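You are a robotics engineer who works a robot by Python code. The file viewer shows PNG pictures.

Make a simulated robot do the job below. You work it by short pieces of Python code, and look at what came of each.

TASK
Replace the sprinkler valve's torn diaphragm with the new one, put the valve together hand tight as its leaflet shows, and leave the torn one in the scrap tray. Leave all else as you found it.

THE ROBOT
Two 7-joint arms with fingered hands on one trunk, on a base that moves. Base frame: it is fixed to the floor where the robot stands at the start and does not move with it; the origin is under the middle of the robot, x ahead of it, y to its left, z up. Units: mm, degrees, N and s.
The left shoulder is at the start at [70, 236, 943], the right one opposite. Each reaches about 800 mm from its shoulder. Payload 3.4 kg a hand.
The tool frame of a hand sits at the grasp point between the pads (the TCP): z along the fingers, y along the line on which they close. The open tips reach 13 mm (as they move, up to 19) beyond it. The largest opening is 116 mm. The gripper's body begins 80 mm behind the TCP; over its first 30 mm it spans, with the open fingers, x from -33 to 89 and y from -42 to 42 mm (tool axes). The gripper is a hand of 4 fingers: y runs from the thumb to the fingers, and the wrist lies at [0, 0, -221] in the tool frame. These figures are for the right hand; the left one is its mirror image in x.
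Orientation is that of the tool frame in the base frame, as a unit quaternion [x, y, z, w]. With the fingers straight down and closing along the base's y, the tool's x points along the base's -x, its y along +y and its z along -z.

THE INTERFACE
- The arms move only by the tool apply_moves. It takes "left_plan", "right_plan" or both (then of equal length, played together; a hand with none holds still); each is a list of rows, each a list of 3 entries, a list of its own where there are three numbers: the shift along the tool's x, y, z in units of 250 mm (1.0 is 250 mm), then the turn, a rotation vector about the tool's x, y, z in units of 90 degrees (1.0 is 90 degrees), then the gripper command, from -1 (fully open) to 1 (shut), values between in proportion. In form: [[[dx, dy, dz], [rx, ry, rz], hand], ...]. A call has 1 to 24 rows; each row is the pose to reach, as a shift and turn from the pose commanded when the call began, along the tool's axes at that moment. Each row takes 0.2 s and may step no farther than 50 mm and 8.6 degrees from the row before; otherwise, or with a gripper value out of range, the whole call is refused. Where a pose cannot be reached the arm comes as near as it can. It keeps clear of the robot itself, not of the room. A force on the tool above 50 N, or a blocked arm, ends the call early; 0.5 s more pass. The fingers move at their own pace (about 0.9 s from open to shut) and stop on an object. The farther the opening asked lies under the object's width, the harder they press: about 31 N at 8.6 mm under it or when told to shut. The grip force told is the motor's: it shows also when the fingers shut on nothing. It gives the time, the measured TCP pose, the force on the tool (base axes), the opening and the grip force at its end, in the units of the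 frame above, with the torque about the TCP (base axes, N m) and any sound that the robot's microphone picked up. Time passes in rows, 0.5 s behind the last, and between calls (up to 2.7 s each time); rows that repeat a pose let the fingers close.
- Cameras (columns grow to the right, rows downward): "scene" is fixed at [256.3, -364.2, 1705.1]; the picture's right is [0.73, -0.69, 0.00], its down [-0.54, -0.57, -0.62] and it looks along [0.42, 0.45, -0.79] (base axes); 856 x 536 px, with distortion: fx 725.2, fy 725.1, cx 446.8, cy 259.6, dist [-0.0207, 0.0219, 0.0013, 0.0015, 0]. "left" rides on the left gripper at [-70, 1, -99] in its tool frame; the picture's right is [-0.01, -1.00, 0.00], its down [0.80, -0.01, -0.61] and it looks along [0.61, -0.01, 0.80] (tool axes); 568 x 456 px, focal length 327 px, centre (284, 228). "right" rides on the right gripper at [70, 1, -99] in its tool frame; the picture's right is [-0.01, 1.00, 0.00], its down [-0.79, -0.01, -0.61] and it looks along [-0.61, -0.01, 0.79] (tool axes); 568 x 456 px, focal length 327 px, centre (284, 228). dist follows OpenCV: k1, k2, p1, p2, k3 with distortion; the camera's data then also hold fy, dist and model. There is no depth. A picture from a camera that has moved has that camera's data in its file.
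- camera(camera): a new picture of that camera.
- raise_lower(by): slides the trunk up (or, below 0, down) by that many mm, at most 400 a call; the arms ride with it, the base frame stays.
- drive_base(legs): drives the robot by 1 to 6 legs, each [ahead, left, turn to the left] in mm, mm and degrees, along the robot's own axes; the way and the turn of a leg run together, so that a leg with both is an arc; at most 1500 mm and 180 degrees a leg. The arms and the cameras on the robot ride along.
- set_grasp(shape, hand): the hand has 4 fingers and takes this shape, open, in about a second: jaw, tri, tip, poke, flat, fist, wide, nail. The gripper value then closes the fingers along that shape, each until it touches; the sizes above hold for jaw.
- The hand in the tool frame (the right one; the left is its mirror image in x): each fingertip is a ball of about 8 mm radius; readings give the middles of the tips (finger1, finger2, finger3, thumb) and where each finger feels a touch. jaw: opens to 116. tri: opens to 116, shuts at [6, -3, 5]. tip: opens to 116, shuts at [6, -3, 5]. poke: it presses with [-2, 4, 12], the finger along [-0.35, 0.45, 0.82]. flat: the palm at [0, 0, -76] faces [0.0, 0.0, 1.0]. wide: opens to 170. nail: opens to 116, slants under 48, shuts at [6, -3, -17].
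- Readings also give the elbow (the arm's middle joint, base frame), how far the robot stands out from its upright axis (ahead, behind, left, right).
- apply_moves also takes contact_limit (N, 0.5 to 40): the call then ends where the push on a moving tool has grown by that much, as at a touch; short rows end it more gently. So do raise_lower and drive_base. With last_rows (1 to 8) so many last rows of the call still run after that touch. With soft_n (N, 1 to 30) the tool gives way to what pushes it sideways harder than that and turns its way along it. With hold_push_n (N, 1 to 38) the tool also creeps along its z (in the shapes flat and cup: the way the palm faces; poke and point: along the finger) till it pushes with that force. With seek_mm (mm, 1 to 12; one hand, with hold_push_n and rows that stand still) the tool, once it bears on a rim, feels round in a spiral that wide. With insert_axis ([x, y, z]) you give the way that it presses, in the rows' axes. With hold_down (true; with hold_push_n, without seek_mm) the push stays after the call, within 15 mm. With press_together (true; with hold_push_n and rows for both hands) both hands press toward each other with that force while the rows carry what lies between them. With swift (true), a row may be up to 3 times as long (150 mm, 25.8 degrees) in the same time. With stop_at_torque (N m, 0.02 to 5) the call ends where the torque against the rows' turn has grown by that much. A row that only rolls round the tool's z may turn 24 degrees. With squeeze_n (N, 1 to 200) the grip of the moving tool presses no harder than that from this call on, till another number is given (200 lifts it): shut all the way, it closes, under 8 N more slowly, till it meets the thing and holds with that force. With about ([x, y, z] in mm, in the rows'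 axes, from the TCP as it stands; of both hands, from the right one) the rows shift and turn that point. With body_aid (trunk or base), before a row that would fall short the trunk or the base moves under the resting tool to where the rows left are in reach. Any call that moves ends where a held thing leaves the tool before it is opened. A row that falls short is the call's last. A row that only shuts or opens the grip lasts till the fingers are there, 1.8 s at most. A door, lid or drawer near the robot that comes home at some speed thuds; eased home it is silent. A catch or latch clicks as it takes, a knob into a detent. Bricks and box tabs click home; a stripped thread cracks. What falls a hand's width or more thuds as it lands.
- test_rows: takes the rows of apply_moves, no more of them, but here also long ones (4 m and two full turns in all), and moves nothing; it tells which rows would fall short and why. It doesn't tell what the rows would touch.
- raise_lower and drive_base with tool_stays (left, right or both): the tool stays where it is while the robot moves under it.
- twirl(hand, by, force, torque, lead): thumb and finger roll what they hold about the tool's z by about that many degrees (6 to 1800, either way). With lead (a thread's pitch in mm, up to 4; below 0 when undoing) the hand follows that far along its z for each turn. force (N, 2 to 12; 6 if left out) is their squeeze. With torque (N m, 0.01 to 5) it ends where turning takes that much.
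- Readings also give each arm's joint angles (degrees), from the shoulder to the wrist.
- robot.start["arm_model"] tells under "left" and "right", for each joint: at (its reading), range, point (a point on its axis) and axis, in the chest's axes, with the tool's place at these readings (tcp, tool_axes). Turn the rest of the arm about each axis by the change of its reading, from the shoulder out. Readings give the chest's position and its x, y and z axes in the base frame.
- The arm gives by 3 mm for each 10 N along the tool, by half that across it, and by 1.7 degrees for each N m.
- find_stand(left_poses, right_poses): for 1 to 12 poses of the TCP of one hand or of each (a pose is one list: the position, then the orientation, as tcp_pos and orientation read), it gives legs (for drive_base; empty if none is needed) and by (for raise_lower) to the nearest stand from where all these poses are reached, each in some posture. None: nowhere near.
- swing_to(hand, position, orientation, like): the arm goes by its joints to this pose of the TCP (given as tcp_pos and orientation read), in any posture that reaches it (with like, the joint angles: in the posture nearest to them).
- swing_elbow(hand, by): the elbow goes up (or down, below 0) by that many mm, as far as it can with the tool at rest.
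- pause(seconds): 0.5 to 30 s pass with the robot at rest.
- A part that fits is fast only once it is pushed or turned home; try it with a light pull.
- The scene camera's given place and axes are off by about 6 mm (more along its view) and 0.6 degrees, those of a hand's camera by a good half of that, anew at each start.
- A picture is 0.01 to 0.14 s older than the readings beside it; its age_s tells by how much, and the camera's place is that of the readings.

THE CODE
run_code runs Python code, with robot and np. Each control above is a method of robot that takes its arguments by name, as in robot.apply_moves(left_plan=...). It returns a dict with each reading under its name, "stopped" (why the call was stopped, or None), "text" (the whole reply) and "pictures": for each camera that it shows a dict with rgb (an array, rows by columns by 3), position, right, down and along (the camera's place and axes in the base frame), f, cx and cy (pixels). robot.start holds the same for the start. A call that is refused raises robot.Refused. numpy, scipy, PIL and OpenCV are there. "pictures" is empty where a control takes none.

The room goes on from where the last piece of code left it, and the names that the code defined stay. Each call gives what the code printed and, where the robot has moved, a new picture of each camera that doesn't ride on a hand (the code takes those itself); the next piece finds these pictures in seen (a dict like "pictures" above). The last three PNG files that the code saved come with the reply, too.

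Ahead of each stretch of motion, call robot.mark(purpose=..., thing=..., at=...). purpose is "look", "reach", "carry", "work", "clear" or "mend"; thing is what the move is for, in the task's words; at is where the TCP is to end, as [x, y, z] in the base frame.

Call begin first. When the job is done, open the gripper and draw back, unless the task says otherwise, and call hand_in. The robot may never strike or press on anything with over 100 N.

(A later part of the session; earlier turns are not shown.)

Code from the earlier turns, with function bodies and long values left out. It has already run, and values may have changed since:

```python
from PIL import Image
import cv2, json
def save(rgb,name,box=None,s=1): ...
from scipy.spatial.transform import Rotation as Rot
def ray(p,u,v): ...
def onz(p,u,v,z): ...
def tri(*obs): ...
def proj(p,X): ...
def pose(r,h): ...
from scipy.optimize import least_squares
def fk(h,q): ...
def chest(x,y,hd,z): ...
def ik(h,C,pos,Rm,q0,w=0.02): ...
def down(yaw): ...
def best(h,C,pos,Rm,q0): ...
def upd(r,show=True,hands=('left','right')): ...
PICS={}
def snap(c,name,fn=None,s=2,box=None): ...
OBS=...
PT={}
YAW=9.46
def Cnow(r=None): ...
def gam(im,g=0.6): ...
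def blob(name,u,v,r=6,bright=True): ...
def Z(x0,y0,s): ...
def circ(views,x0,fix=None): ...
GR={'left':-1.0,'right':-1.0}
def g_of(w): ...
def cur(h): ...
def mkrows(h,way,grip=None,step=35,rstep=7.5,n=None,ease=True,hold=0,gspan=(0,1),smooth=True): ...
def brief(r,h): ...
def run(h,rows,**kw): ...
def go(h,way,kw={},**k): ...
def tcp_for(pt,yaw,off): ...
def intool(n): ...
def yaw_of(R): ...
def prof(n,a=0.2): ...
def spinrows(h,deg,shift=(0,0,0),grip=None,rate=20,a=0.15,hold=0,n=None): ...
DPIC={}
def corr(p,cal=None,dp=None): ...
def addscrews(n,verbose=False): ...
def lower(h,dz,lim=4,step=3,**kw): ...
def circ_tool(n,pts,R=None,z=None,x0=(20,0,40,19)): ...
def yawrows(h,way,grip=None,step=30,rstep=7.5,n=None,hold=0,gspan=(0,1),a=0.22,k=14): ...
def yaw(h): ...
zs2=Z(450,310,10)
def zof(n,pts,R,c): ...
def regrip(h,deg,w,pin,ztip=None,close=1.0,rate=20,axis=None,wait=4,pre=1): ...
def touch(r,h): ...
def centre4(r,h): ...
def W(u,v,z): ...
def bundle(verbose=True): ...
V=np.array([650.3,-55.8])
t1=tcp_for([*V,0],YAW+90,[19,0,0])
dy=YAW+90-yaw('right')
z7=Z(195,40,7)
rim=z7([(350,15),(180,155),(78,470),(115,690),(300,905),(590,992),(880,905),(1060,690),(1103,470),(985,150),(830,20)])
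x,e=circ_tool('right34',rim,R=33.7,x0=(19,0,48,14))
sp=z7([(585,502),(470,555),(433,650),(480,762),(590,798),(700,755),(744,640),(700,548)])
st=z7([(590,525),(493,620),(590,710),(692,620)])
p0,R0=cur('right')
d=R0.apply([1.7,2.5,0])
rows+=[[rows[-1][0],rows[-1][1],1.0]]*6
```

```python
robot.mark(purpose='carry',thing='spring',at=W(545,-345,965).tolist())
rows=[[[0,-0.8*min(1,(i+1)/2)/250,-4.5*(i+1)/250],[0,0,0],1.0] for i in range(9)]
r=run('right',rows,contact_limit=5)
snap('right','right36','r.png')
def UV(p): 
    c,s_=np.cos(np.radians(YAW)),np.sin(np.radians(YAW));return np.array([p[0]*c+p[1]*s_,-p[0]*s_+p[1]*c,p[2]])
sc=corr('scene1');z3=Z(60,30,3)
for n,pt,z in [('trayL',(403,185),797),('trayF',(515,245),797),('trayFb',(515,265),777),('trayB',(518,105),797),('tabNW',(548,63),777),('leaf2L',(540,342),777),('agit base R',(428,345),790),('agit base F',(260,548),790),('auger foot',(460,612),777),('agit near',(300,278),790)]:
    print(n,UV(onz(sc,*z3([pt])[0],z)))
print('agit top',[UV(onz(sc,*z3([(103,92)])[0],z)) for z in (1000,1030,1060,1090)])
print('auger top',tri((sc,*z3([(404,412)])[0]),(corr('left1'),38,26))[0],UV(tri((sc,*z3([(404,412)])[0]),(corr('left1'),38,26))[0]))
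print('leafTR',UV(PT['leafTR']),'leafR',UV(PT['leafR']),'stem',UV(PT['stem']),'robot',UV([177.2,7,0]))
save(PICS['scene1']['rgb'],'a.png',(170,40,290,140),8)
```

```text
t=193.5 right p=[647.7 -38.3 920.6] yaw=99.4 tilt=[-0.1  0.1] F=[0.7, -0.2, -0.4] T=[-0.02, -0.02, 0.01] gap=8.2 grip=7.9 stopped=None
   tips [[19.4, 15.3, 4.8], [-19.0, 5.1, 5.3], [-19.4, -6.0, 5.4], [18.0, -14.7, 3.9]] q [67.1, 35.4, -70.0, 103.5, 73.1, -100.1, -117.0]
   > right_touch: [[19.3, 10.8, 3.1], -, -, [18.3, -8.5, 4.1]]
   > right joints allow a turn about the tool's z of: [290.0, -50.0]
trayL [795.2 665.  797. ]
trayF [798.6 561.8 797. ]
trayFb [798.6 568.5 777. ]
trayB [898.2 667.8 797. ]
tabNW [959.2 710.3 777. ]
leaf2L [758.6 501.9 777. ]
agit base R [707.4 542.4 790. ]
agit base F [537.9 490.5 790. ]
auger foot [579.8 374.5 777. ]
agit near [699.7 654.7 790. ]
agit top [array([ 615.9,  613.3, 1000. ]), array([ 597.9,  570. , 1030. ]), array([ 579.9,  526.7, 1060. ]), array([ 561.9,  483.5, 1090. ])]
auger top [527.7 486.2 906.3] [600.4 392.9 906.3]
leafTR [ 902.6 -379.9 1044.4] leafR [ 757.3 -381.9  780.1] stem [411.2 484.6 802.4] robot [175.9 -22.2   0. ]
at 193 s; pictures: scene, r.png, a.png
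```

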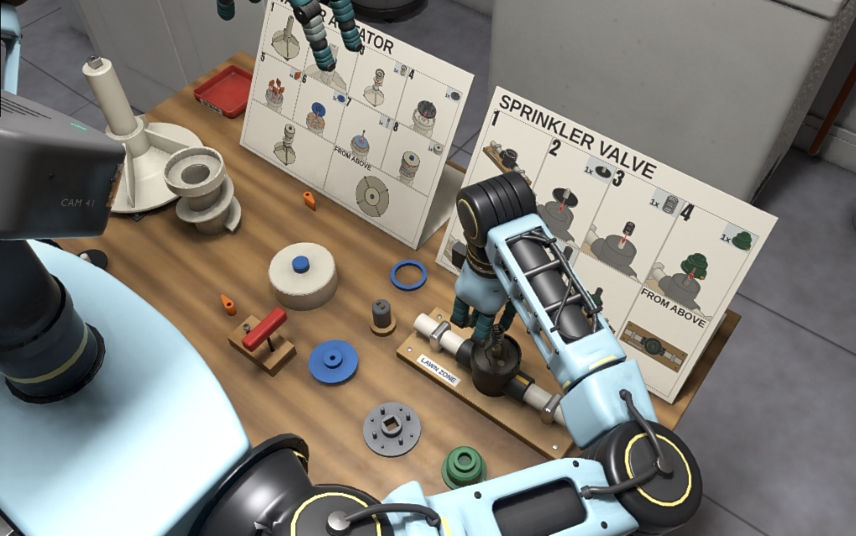

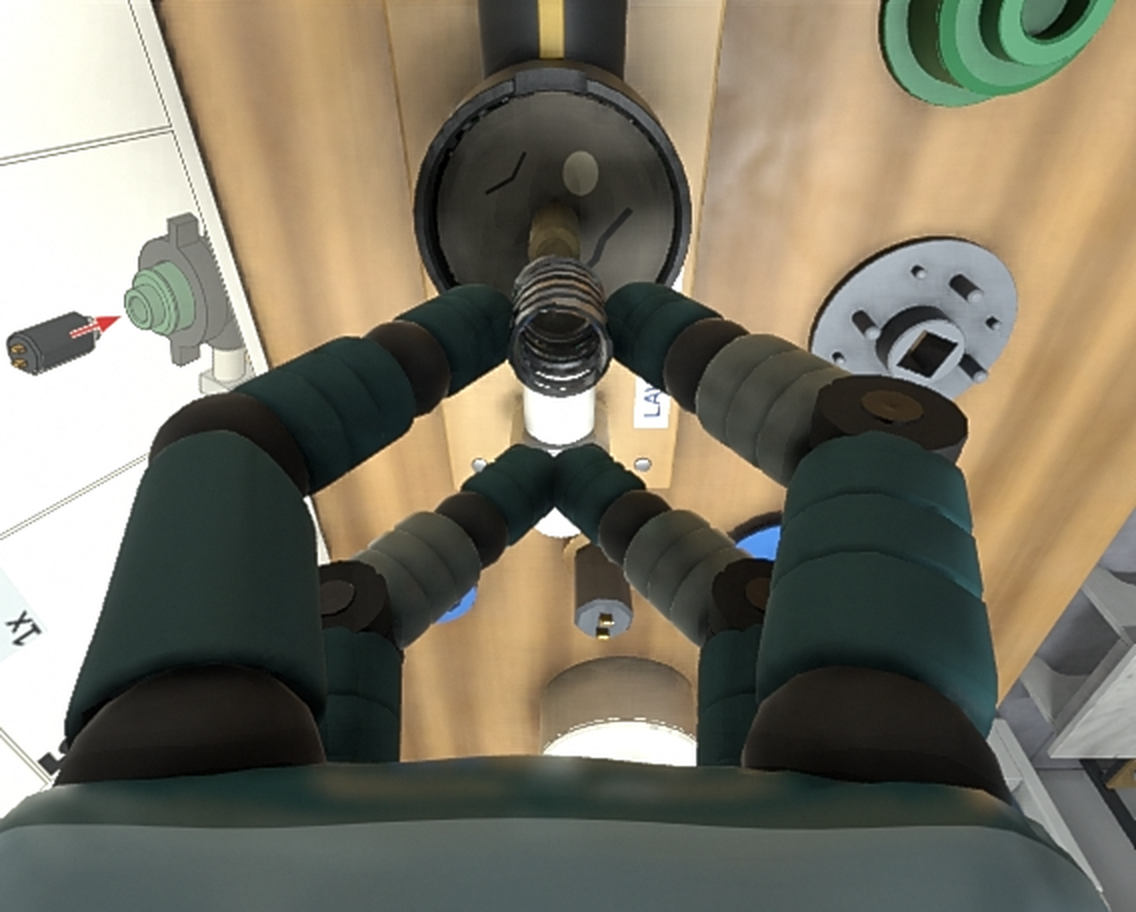

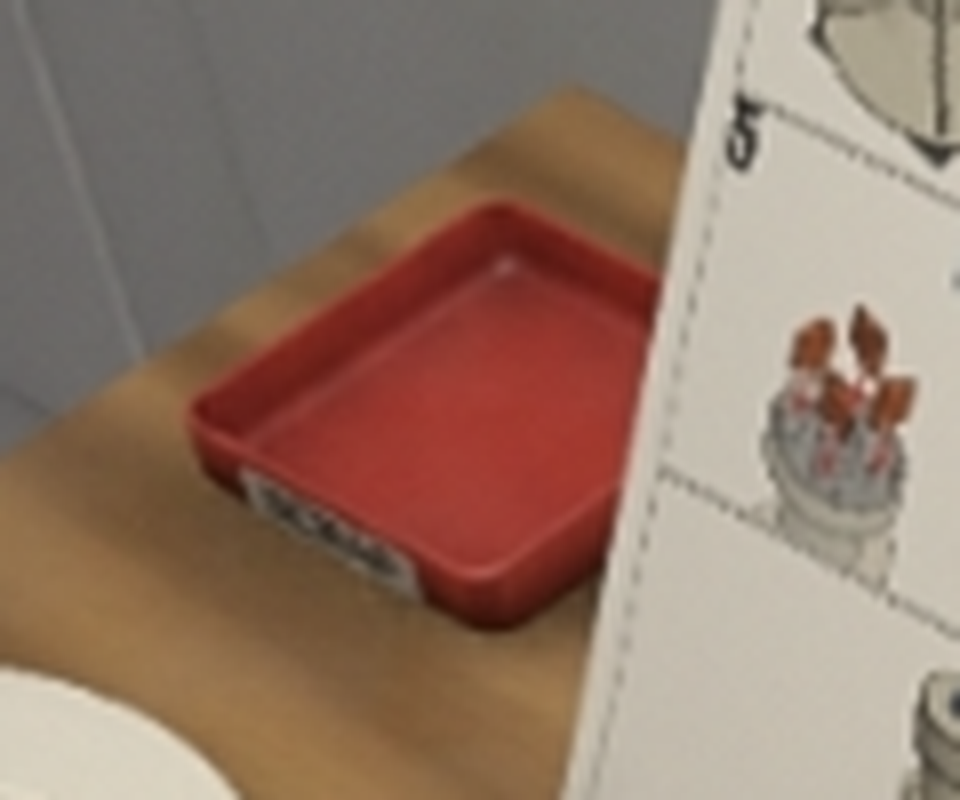

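```python
def run2(lrows,rrows,**kw):
    n=max(len(lrows),len(rrows));lrows=lrows+[lrows[-1]]*(n-len(lrows));rrows=rrows+[rrows[-1]]*(n-len(rrows))
    r=robot.apply_moves(left_plan=lrows,right_plan=rrows,**kw);upd(r,False);GR['left']=lrows[-1][2];GR['right']=rrows[-1][2];brief(r,'left');brief(r,'right');return r
V=np.array([650.3,-56.2]);PINL=np.array([-19.0,0,4.0])
tl=tcp_for([*V,0],YAW,[-19,0,0])
pl,_=cur('left');pr,_=cur('right');dyl=YAW-yaw('left')
lrows=yawrows('left',[([590,120,1150],dyl),([tl[0],tl[1]+10,975],dyl),([tl[0],tl[1],918],dyl)],step=30,grip=g_of(32),gspan=(0.2,0.7))
rrows=yawrows('right',[(pr+[0,-10,25],0),(W(545,-370,965),0)],step=30)
print(len(lrows),len(rrows))
t=robot.test_rows(left_plan=lrows,right_plan=rrows+[rrows[-1]]*(len(lrows)-len(rrows)));print(t['text'])
```

```text
21 12
every row is in reach
left fingertips at the last pose, as now bent (base frame): [[639.0, 10.0, 913.0], [601.0, 3.0, 913.0], [623.0, -127.0, 913.0], [660.0, -121.0, 913.0]]
right fingertips at the last pose, as now bent (base frame): [[586.0, -297.0, 962.0], [590.0, -258.0, 961.0], [601.0, -256.0, 961.0], [615.0, -291.0, 962.0]]
at 193 s; pictures: scene
```

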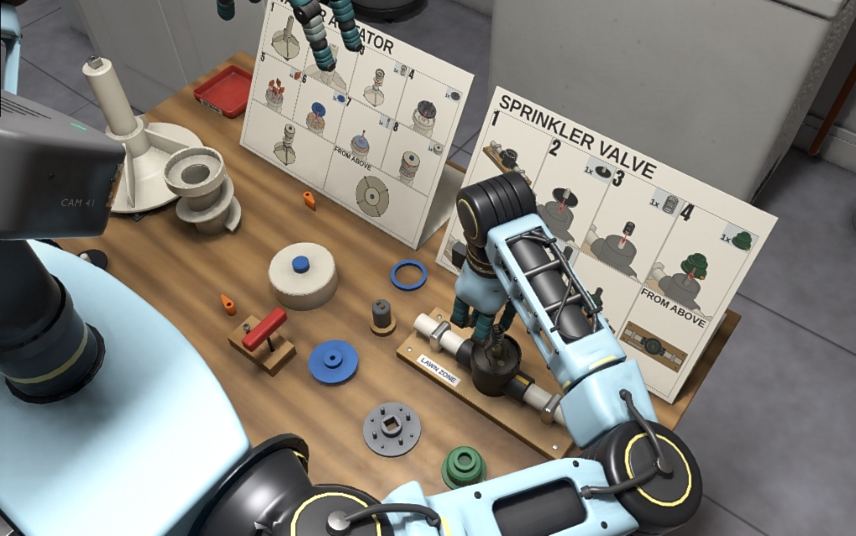

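```python
robot.mark(purpose='reach',thing='torn diaphragm',at=[tl[0],tl[1],878])
run2(lrows,rrows)
snap('left','left2','l.png');snap('right','right37','r.png');save(gam(PICS['left2']['rgb'],.6),'a.png',(195,20,365,200),7)
```

```text
t=198.6 left p=[632.3 -58.9 917. ] yaw=9.2 tilt=[-0.   0.1] F=[0.6, -0.4, -0.7] T=[0.0, -0.02, 0.03] gap=32.0 grip=0.0 stopped=None
   tips [[-18.7, 23.7, 3.1], [19.0, 24.0, 4.8], [18.2, -23.5, 5.3], [-19.5, -24.0, 4.8]] q [103.8, -16.2, -116.2, 63.8, -63.6, 70.1, -17.7]
   > right_touch: [[19.1, 10.1, 4.3], -, -, [16.7, -8.6, 5.3]]
   > left joints allow a turn about the tool's z of: [150.0, -130.0]
   > right joints allow a turn about the tool's z of: [310.0, -30.0]
t=198.6 right p=[ 599.  -276.5  963.7] yaw=99.4 tilt=[-0.1  0.1] F=[0.4, -0.3, 0.6] T=[-0.01, 0.0, -0.01] gap=7.9 grip=7.7 stopped=None
   tips [[18.6, 14.7, 4.0], [-19.0, 5.1, 5.3], [-19.4, -6.0, 5.4], [17.8, -14.5, 5.1]] q [61.3, 86.7, -59.4, 125.5, 89.7, -92.5, -142.0]
   > right_touch: [[19.1, 10.1, 4.3], -, -, [16.7, -8.6, 5.3]]
   > left joints allow a turn about the tool's z of: [150.0, -130.0]
   > right joints allow a turn about the tool's z of: [310.0, -30.0]
at 199 s; pictures: scene, l.png, r.png, a.png
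```

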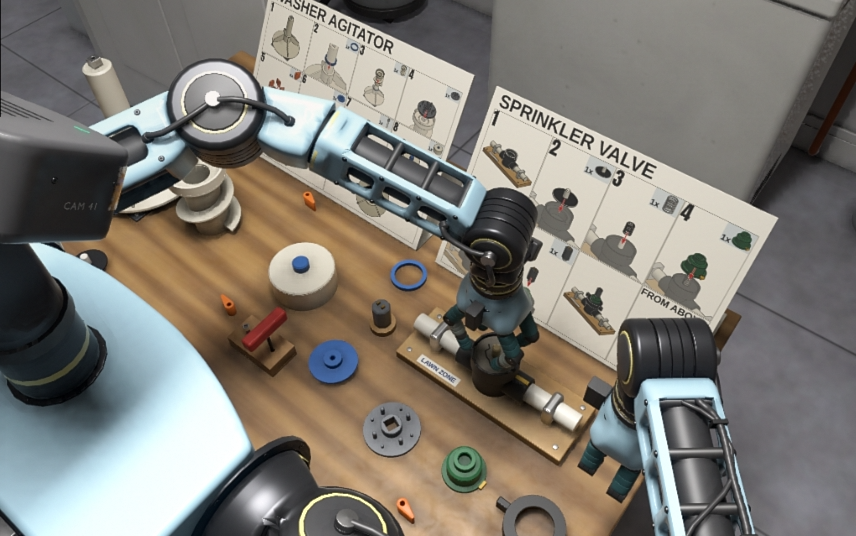

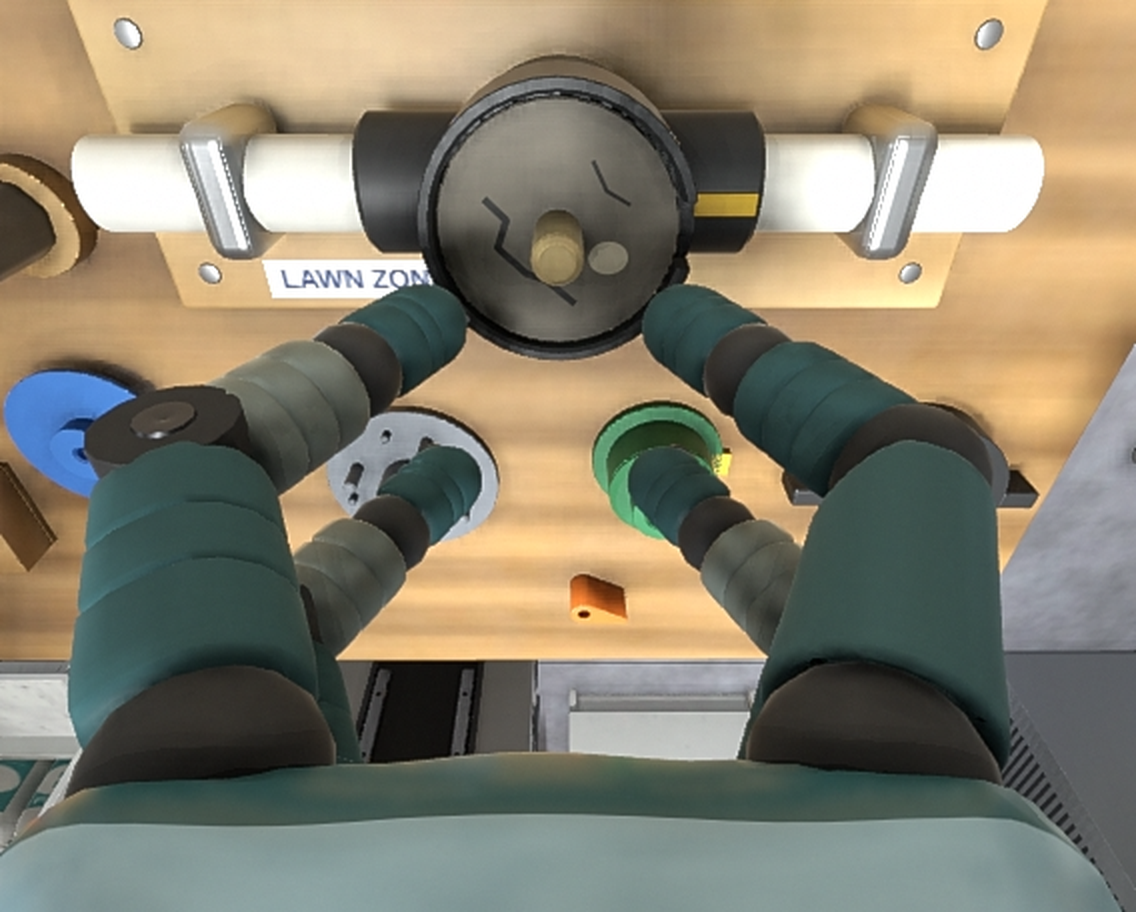

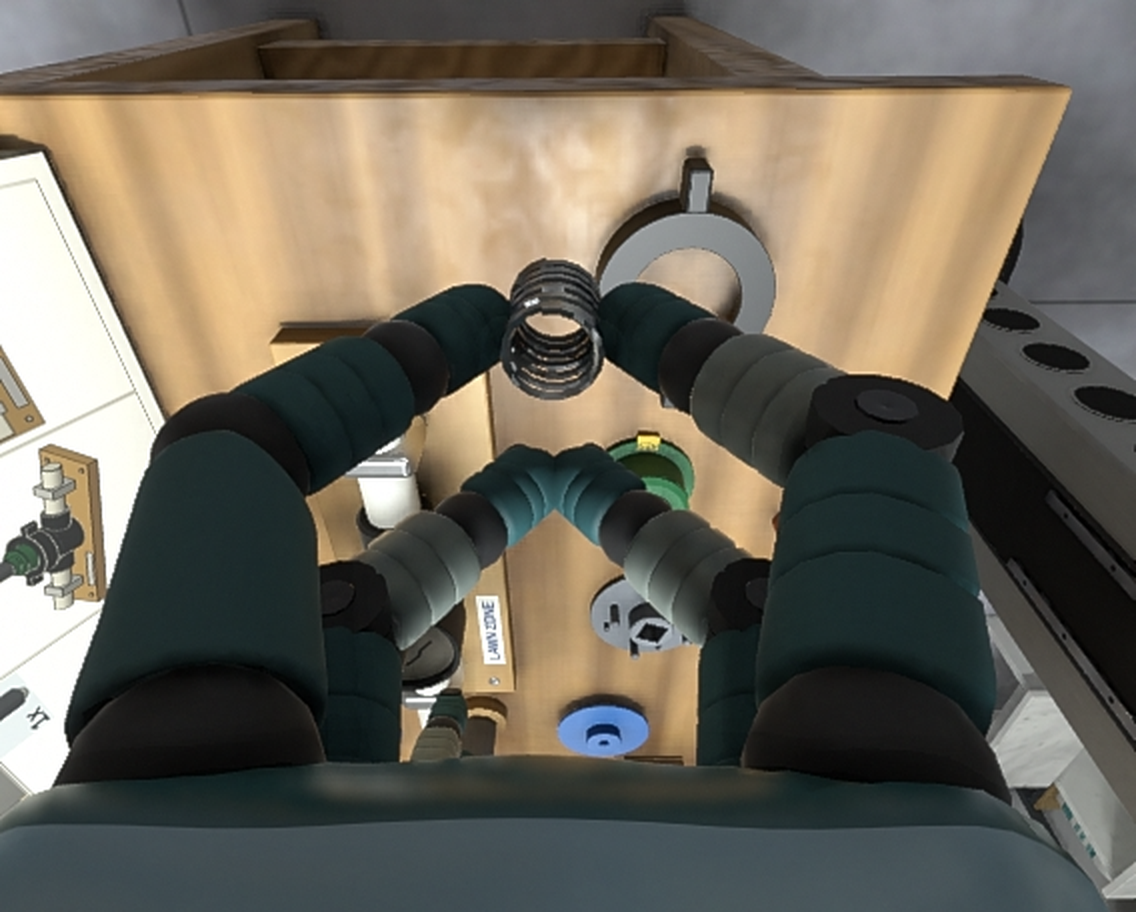

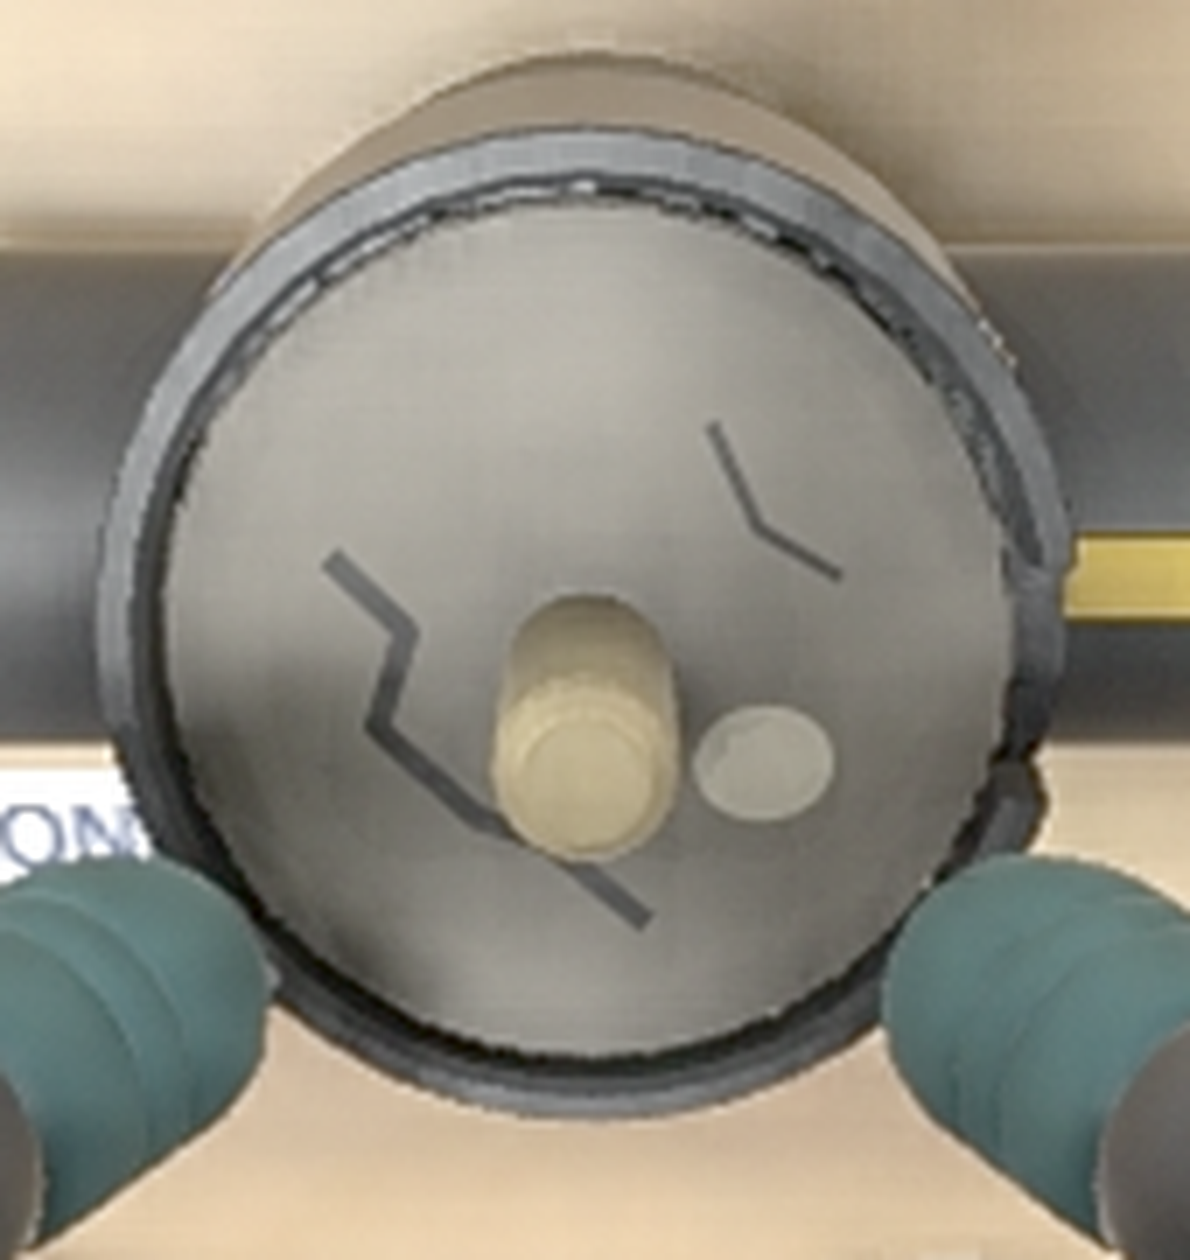

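```python
for k,(u,v) in dict(scD=(64,16.5),scC=(494.5,17),scB=(104.7,136.5),scA=(455.3,136.3)).items():
    b=blob('left2',u,v,10 if v<50 else 8);print(k,b,proj(corr('left2'),PT[k])[0]);OBS[k].append(('left2',*b))
OBS['dog1'].append(('left2',292,307))
bundle(False);print(DPIC['left2'])
z7=Z(195,20,7)
rim=z7([(590,125),(330,200),(160,370),(97,640),(135,810),(400,1075),(590,1120),(780,1070),(1045,800),(1070,520),(990,345),(820,190)])
print('rim',circ_tool('left2',rim,R=33.7,x0=(-19,0,54,14)))
disc=z7([(590,205),(330,290),(165,620),(260,900),(590,1055),(880,930),(1012,620),(930,385)])
print('disc',circ_tool('left2',disc,R=29.4,x0=(-19,0,54,14)))
top=z7([(588,715),(525,775),(588,835),(650,775)])
for z in (35,38,41): print('stem top',z,circ_tool('left2',top,z=z,x0=(-19,0,28,4)))
ct=intool('left2');print(ct['position'])
for u,v in z7([(268,990),(885,990)])+[(240.5,240),(314.5,240)]: print(onz(ct,u,v,4.5))
ct=intool('right34');print(ct['position'])
for u,v in [(229,159),(322.3,159),(238.5,240),(316.5,240)]: print(onz(ct,u,v,4.5))
```

```text
scD (np.float64(63.85), np.float64(16.91)) [58.6 16.8]
scC (np.float64(494.42), np.float64(17.3)) [489.4  17.6]
scB (np.float64(105.11), np.float64(136.71)) [100.5 136.6]
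scA (np.float64(454.98), np.float64(136.63)) [450.9 136.8]
{'scene': [4.33, 2.25, -7.21, -0.27, 0.21, 0.08], 'left': [1.15, 0.94, -5.01, 0.11, 0.07, 0.22], 'right': [2.57, 1.34, -4.52, 0.26, 0.13, -0.04]}
centre [650.1 -55.1 795.7]
[-0.1  0.8  0.1  0.1  0.  -0. ]
rim (array([-17.9,  -0.1,  55.6]), 0.22)
disc (array([-17.7,  -0. ,  57.8]), 0.18)
stem top 35 (array([-19.2,  -0.2,   3.8]), 0.03)
stem top 38 (array([-18.1,  -0.2,   3.9]), 0.03)
stem top 41 (array([-16.9,  -0.2,   4. ]), 0.03)
[ -71.4   -1.4 -103.1]
[-19.5  15.9   4.5]
[-19.5 -15.7   4.5]
[16.8 16.   4.5]
[ 16.8 -15.4   4.5]
[  71.2    4.7 -102.3]
[ 21.2 -14.7   4.5]
[21.1 18.2  4.5]
[-15.6 -14.6   4.5]
[-15.7  18.2   4.5]
at 199 s; pictures: none, as the robot has not moved
```

```python
MOUNT={}
for h in('left','right'):
    L=[]
    for n,p in PICS.items():
        if p['cam']==h:
            Ri=p['R'].inv();A=np.stack([p['right'],p['down'],p['along']],1)
            L.append(np.r_[Ri.apply(p['position']-p['tcp']),(Ri*Rot.from_matrix(A)).as_quat(canonical=True)])
    L=np.array(L);print(h,np.round(L[:,:3],1).tolist());m=np.median(L,0);MOUNT[h]=(m[:3],Rot.from_quat(m[3:]));print(np.round(m,4).tolist())
```

```text
left [[-70.4, 1.3, -99.2], [-69.2, 1.9, -99.4], [-69.1, -0.2, -98.6]]
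[-69.1862, 1.2592, -99.2, -0.2252, 0.2272, -0.6721, 0.6676]
right [[70.1, 0.9, -97.6], [71.5, 0.7, -97.7], [70.5, 1.3, -97.0], [70.1, 0.9, -97.4], [69.4, 0.0, -97.8], [69.3, -1.9, -98.2], [70.9, -1.1, -97.9], [71.2, 0.7, -98.5], [68.3, -0.1, -98.8], [71.3, -2.8, -98.6], [68.4, 0.1, -98.2], [69.8, -1.2, -98.3], [68.3, 0.1, -98.3], [67.9, 0.5, -98.1], [70.4, 1.1, -96.8], [69.0, 1.1, -97.6], [68.6, 0.4, -98.6], [70.2, -0.8, -98.7], [69.9, -0.8, -97.8], [71.1, 1.2, -97.5], [68.6, 1.8, -97.9], [71.6, -0.8, -96.5], [68.2, -0.2, -98.2], [70.2, 1.9, -96.2], [69.0, 0.2, -98.3], [69.5, -0.9, -97.5], [68.8, 0.6, -98.1], [68.8, 0.4, -98.1], [68.7, 1.1, -97.6], [70.6, 1.1, -98.4], [67.6, 1.6, -97.2], [68.9, -0.2, -98.7], [67.1, 0.9, -97.1], [68.5, -0.8, -97.5], [69.5, 2.2, -97.9], [68.5, 0.1, -99.3], [68.1, 0.6, -98.0], [68.4, 0.5, -100.1]]
[69.1666, 0.4592, -97.9717, -0.2254, -0.2273, 0.6728, 0.667]
at 199 s; pictures: none, as the robot has not moved
```

```python
FIX={}
for h in('left','right'):
    L=[]
    for n,p in PICS.items():
        if p['cam']==h:
            c=corr(p);Ri=p['R'].inv();A=np.stack([c['right'],c['down'],c['along']],1)
            L.append(np.r_[Ri.apply(c['position']-p['tcp']),(Ri*Rot.from_matrix(A)).as_quat(canonical=True)])
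    m=np.mean(L,0);FIX[h]=[m[:3],Rot.from_quat(m[3:])];print(h,m[:3])
def intool(n):
    p=PICS[n];pos,R=FIX[p['cam']];A=R.as_matrix()
    return dict(position=pos,right=A[:,0],down=A[:,1],along=A[:,2],f=p['f'],cx=p['cx'],cy=p['cy'])
def edgefit(n,x0,R=None,z=None,arcs=((0,360),),sign=0,w=3.0,draw=None,step=4,g=0.6):
    """refine a horizontal circle (tool frame) on image edges. x0=(x,y,z,R); fix R or z."""
    ct=intool(n);im=cv2.GaussianBlur(gam(PICS[n]['rgb'],g).astype(np.float32),(0,0),0.6);x=np.array(x0,float)
    from scipy.ndimage import map_coordinates
    ang=np.radians(np.concatenate([np.arange(a,b,step) for a,b in arcs]))
    for it,ww in enumerate((w,w*0.6,1.5)):
        C=lambda r:np.stack([x[0]+r*np.cos(ang),x[1]+r*np.sin(ang),np.full(len(ang),x[2])],1)
        uv=proj(ct,C(x[3]));nn=proj(ct,C(x[3]+.5))-uv;nn/=np.linalg.norm(nn,axis=1)[:,None]
        s_=np.arange(-ww,ww+.01,.25);pts=[]
        for q,d in zip(uv,nn):
            Pn=q+np.outer(s_,d)-.5
            f=lambda o:np.stack([map_coordinates(im[...,c],[(Pn+o*d)[:,1],(Pn+o*d)[:,0]],order=1,mode='nearest') for c in range(3)],1)
            gd=f(.6)-f(-.6);sc_=np.linalg.norm(gd,axis=1) if sign==0 else sign*gd.sum(1)
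            i=np.argmax(sc_)
            if sc_[i]>4: pts.append(q+s_[i]*d)
        def res(y):
            zz=z if z is not None else y[2];RR=R if R is not None else y[2]
            return [np.linalg.norm(onz(ct,u,v,zz)[:2]-y[:2])-RR for u,v in pts]
        o=least_squares(res,[x[0],x[1],x[2] if z is None else x[3]],loss='cauchy',f_scale=.25)
        x=np.array([o.x[0],o.x[1],o.x[2] if z is None else z,R if R is not None else o.x[2]])
    if draw:
        a=np.radians(np.arange(0,360,3));uv=proj(ct,np.stack([x[0]+x[3]*np.cos(a),x[1]+x[3]*np.sin(a),np.full(len(a),x[2])],1))
        lo=np.maximum(uv.min(0)-15,0).astype(int);hi=np.minimum(uv.max(0)+15,[568,456]).astype(int);S_=int(900/max(hi-lo))
        I=cv2.resize(gam(PICS[n]['rgb'],g)[lo[1]:hi[1],lo[0]:hi[0]],None,fx=S_,fy=S_,interpolation=cv2.INTER_CUBIC)
        for u,v in (uv-lo)*S_: cv2.circle(I,(int(u),int(v)),1,(255,0,255),-1)
        Image.fromarray(I).save(draw)
    return np.round(x,2),len(pts),round(float(np.median(np.abs(o.fun))),2)
np.set_printoptions(precision=2,suppress=True)
for n,y0 in(('right18',2.1),('right20',2.1),('right21',1.1),('right23',1.1),('right25',-0.35)):
    print(n,y0,edgefit(n,(0,y0,-9,39.1),R=39.1,arcs=((-55,55),(80,100),(260,280)),w=6,draw='a.png' if n=='right18' else None))
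print(edgefit('right31',(0,0,-16,14.3),R=14.3,w=6,draw='b.png'))
print(edgefit('right35',(19,1.5,-4,9.1),R=9.1,w=5,draw='c.png'))
```

```text
left [ -71.9   -0.2 -103.6]
right [  71.     2.9 -102.4]
right18 2.1 (array([-0.29,  2.03, -9.4 , 39.1 ]), 38, 0.16)
right20 2.1 (array([-0.39,  1.98, -9.04, 39.1 ]), 38, 0.08)
right21 1.1 (array([-0.18,  0.6 , -8.76, 39.1 ]), 38, 0.15)
right23 1.1 (array([-0.24,  0.67, -7.72, 39.1 ]), 38, 0.09)
right25 -0.35 (array([ 0.3 , -0.68, -6.28, 39.1 ]), 38, 0.07)
(array([  0.47,  -0.3 , -17.32,  14.3 ]), 90, 0.13)
(array([17.97,  1.19, -2.85,  9.1 ]), 90, 0.22)
at 199 s; pictures: a.png, b.png, c.png
```

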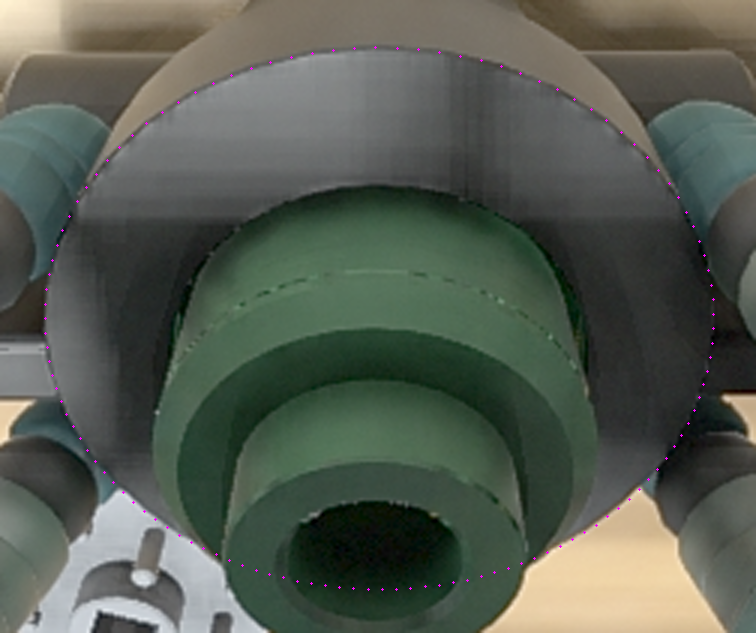

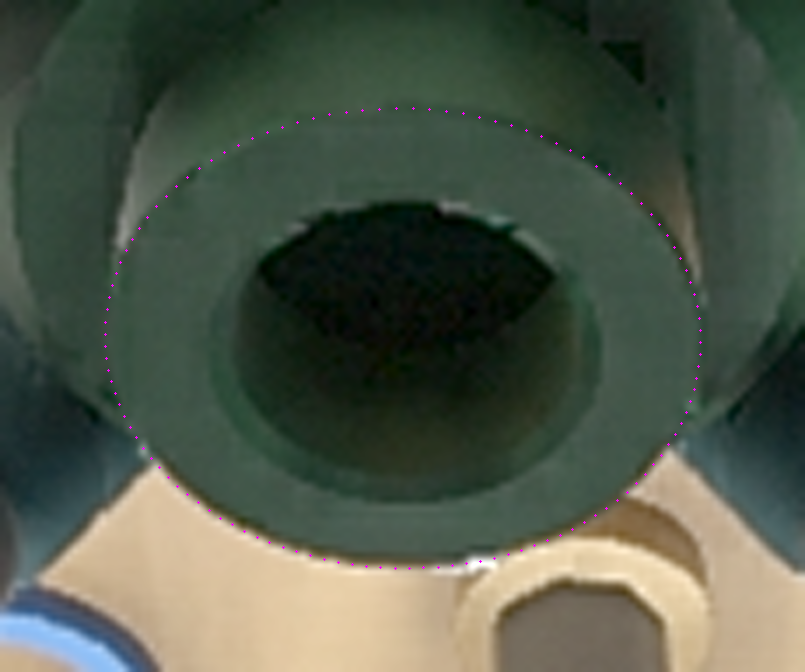

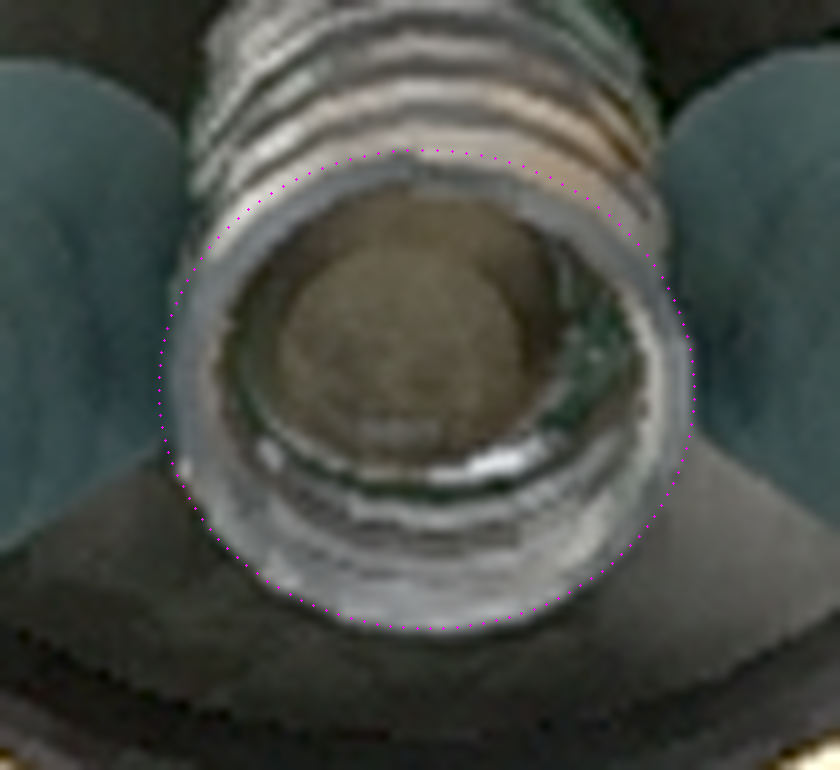

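```python
FIX['right'][0]=FIX['right'][0]+[0,0.25,0]
def fingers(n,pts): 
    ct=intool(n);return np.array([onz(ct,u/2,v/2,8) for u,v in pts])
FR=fingers('right2',[(190,283),(915,279),(253,447),(855,445),(241,325),(864,325),(294,480),(820,480)])
FL=fingers('left1',[(192,282),(915,284),(252,446),(855,447),(242,325),(863,327),(291,480),(818,482)])
print(FR,FL,FR.mean(0),FL.mean(0))
FIX['left'][0]=FIX['left'][0]+[-FR.mean(0)[0]-FL.mean(0)[0],-FR.mean(0)[1]-FL.mean(0)[1],0]
print(FIX['left'][0])
ct=intool('left2')
for u,v in z7([(268,990),(885,990)])+[(240.5,240),(314.5,240)]: print(onz(ct,u,v,8))
print('rim',edgefit('left2',(-18,0,55.6,33.7),R=33.7,arcs=((-45,45),(60,240)),w=5,draw='a.png'))
print('disc',edgefit('left2',(-18,0,58,29.4),R=29.4,w=3,sign=-1,draw='b.png'))
for z in (38,): print('stem top',z,circ_tool('left2',top,z=z,x0=(-19,0,28,4)))
```

```text
[[ 26.32 -63.55   8.  ]
 [ 26.1   63.95   8.  ]
 [ -9.5  -63.1    8.  ]
 [ -9.99  62.71   8.  ]
 [ 18.22 -57.06   8.  ]
 [ 17.35  57.32   8.  ]
 [-18.45 -56.85   8.  ]
 [-19.37  57.52   8.  ]] [[-25.8   65.96   8.  ]
 [-25.84 -62.97   8.  ]
 [ 10.39  65.69   8.  ]
 [ 10.42 -62.03   8.  ]
 [-17.49  59.56   8.  ]
 [-17.41 -55.98   8.  ]
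 [ 19.66  59.8    8.  ]
 [ 20.06 -56.43   8.  ]] [3.84 0.12 8.  ] [-3.25  1.7   8.  ]
[ -72.46   -1.99 -103.61]
[-18.63  16.08   8.  ]
[-18.72 -16.62   8.  ]
[19.01 16.24  8.  ]
[ 18.96 -16.36   8.  ]
rim (array([-15.74,  -0.82,  59.97,  33.7 ]), 68, 0.15)
disc (array([-18.72,  -0.45,  57.36,  29.4 ]), 90, 0.12)
stem top 38 (array([-18.97,  -0.6 ,   3.93]), 0.03)
at 199 s; pictures: a.png, b.png
```

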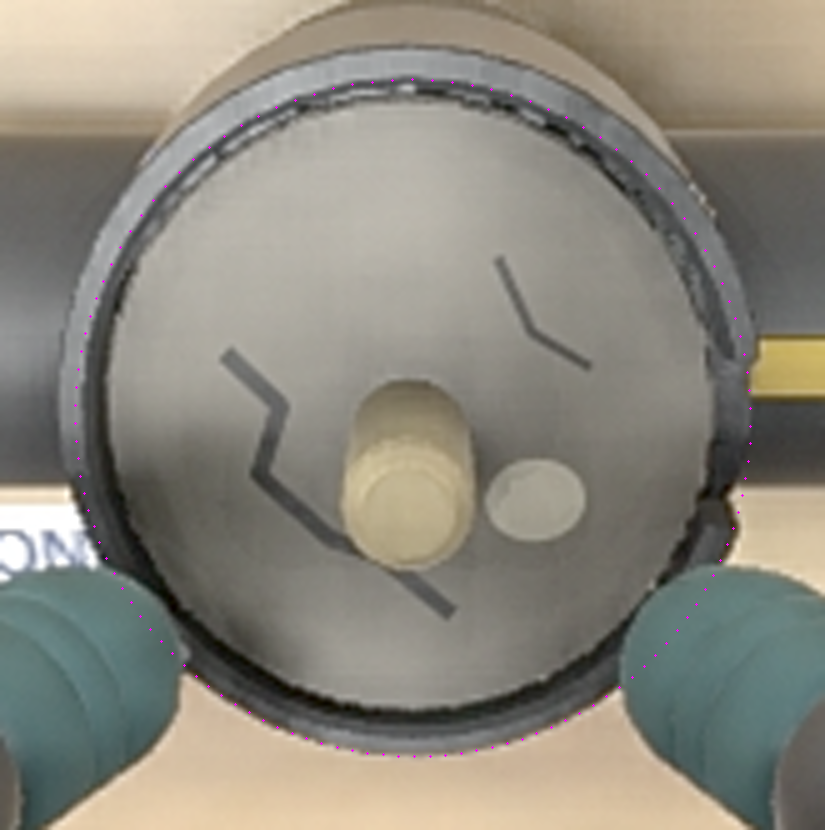

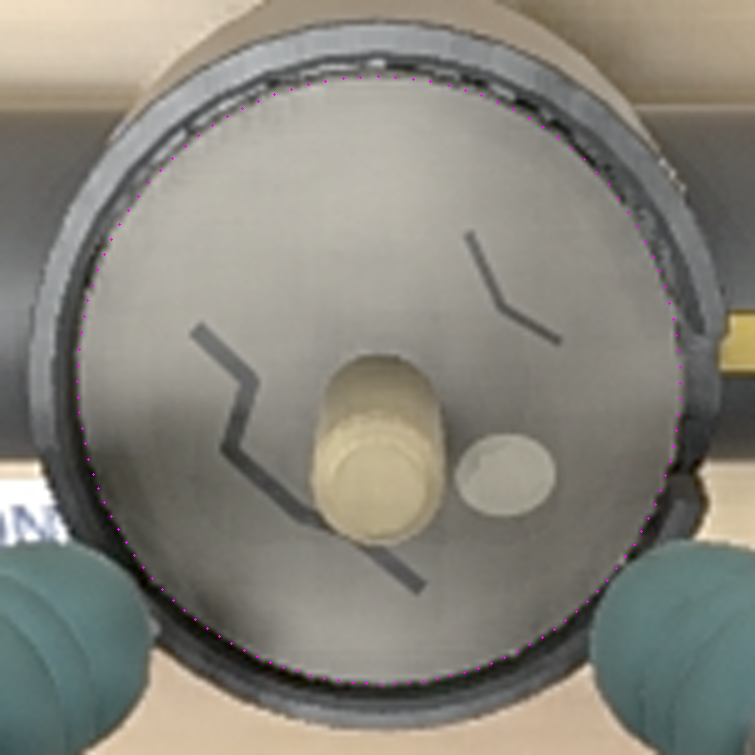

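```python
print('r29',circ_tool('right29',[(u/2,v/2) for u,v in [(505,222),(455,247),(397,385),(412,440),(600,222),(650,248),(712,385),(695,440)]],R=33.7,x0=(0,0,15,14)))
print('r35',edgefit('right35',(19,0,17.6,33.7),R=33.7,arcs=((20,85),(150,210),(275,340)),w=3,draw='a.png'))
print('r34',circ_tool('right34',Z(195,40,7)([(350,15),(180,155),(78,470),(115,690),(300,905),(590,992),(880,905),(1060,690),(1103,470),(985,150),(830,20)]),R=33.7,x0=(19,0,48,14)))
print('l2',circ_tool('left2',rim,R=33.7,x0=(-19,0,54,14)))
save(gam(PICS['right29']['rgb'],.5),'b.png',(170,80,390,250),5)
```

```text
r29 (array([ 1.2 , -0.13, 14.95]), 0.65)
r35 (array([17.9 , -0.3 , 17.25, 33.7 ]), 49, 0.12)
r34 (array([20.36,  0.74, 49.18]), 0.18)
l2 (array([-19.01,  -0.46,  55.19]), 0.22)
at 199 s; pictures: a.png, b.png
```

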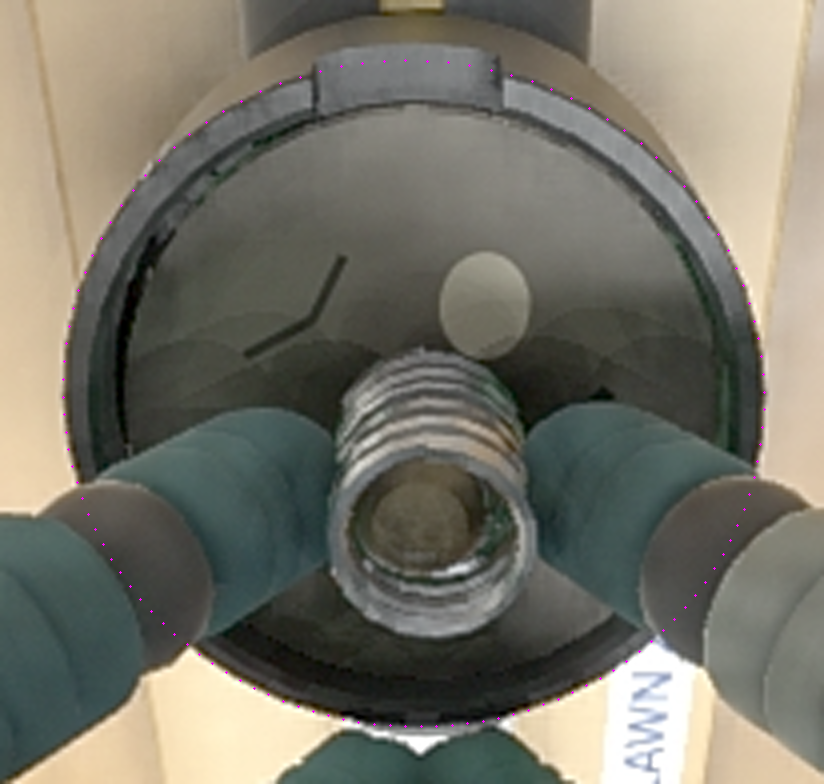

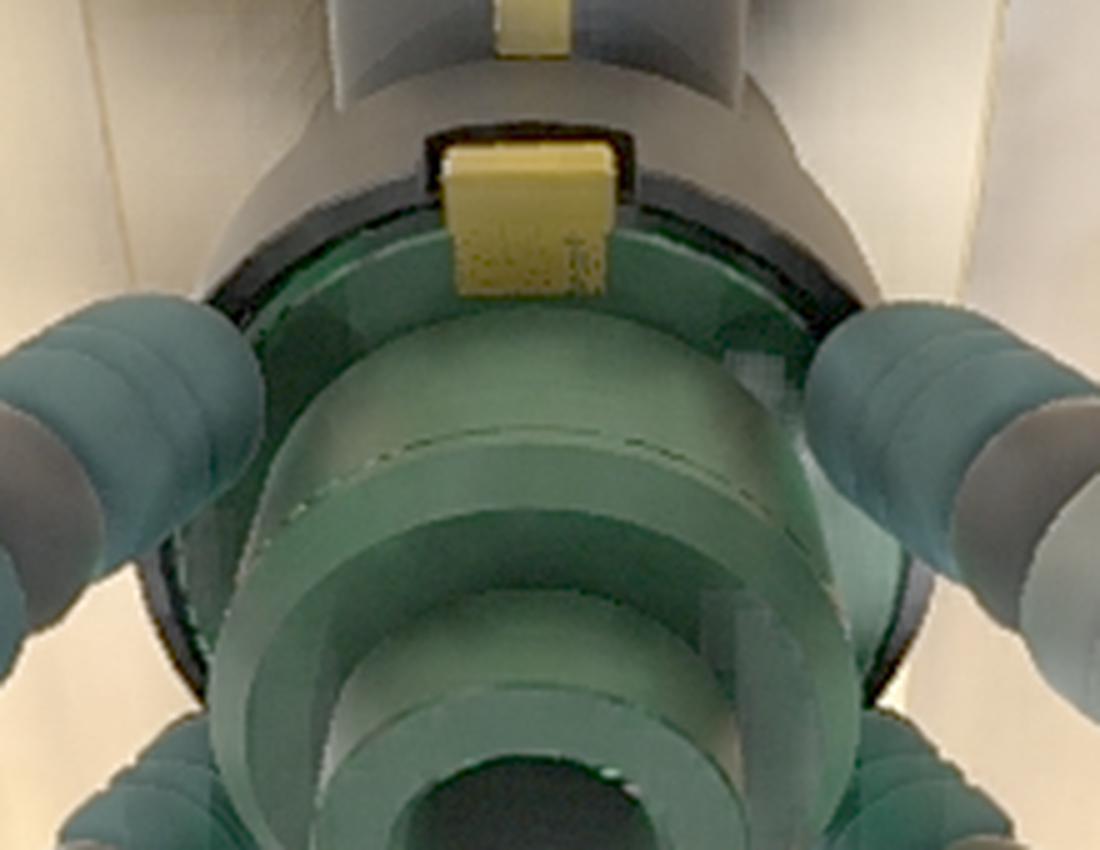

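```python
def intool(n):
    p=PICS[n];pos,R=FIX[p['cam']]
    L=down(yaw_of(p['R'])).inv()*p['R']
    if np.degrees(L.magnitude())>2: pos=L.apply(pos);R=L*R
    A=R.as_matrix()
    return dict(position=pos,right=A[:,0],down=A[:,1],along=A[:,2],f=p['f'],cx=p['cx'],cy=p['cy'])
LEAN=Rot.from_euler('y',5,degrees=True)
p0,R0=cur('left');d=R0.apply([-0.4,-0.3,0]);d[2]=0
Rt=R0*LEAN
rows=mkrows('left',[(p0+d+[0,0,-18],Rt),(p0+d+[0,0,-39.2],Rt)],grip=g_of(22),step=9,rstep=3)
rows+=[[rows[-1][0],rows[-1][1],1.0]]*6
run('left',rows,squeeze_n=12)
OLD_SEAT=cur('left');snap('left','left3','l.png')
print('disc',edgefit('left3',(-18.5,0,18.2,29.4),R=29.4,w=4,arcs=((100,260),(-25,25)),sign=-1,draw='b.png'))
```

```text
t=201.9 left p=[631.5 -59.3 879.1] yaw=9.4 tilt=[-5.1  -0.76] F=[0.7, -0.4, 0.5] T=[-0.01, -0.02, 0.0] gap=6.5 grip=12.3 stopped=None
   tips [[-18.8, 12.1, 3.3], [19.1, 4.3, 4.1], [19.0, -6.6, 4.3], [-18.9, -10.6, 3.2]] q [95.9, -18.6, -117.6, 54.9, -62.5, 71.6, -23.3]
   > left_mean force: [0.08, -0.59, -0.13]
   > left_touch: [[-18.6, 7.0, 2.7], -, -, [-19.8, -5.1, 4.1]]
   > right_mean force: [0.08, 0.24, 0.07]
   > right_touch: [[18.1, 10.0, 4.1], -, -, [16.5, -9.1, 4.8]]
   > left joints allow a turn about the tool's z of: [150.0, -130.0]
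disc (array([-18.97,   0.11,  17.19,  29.4 ]), 53, 0.18)
at 202 s; pictures: scene, l.png, b.png
```

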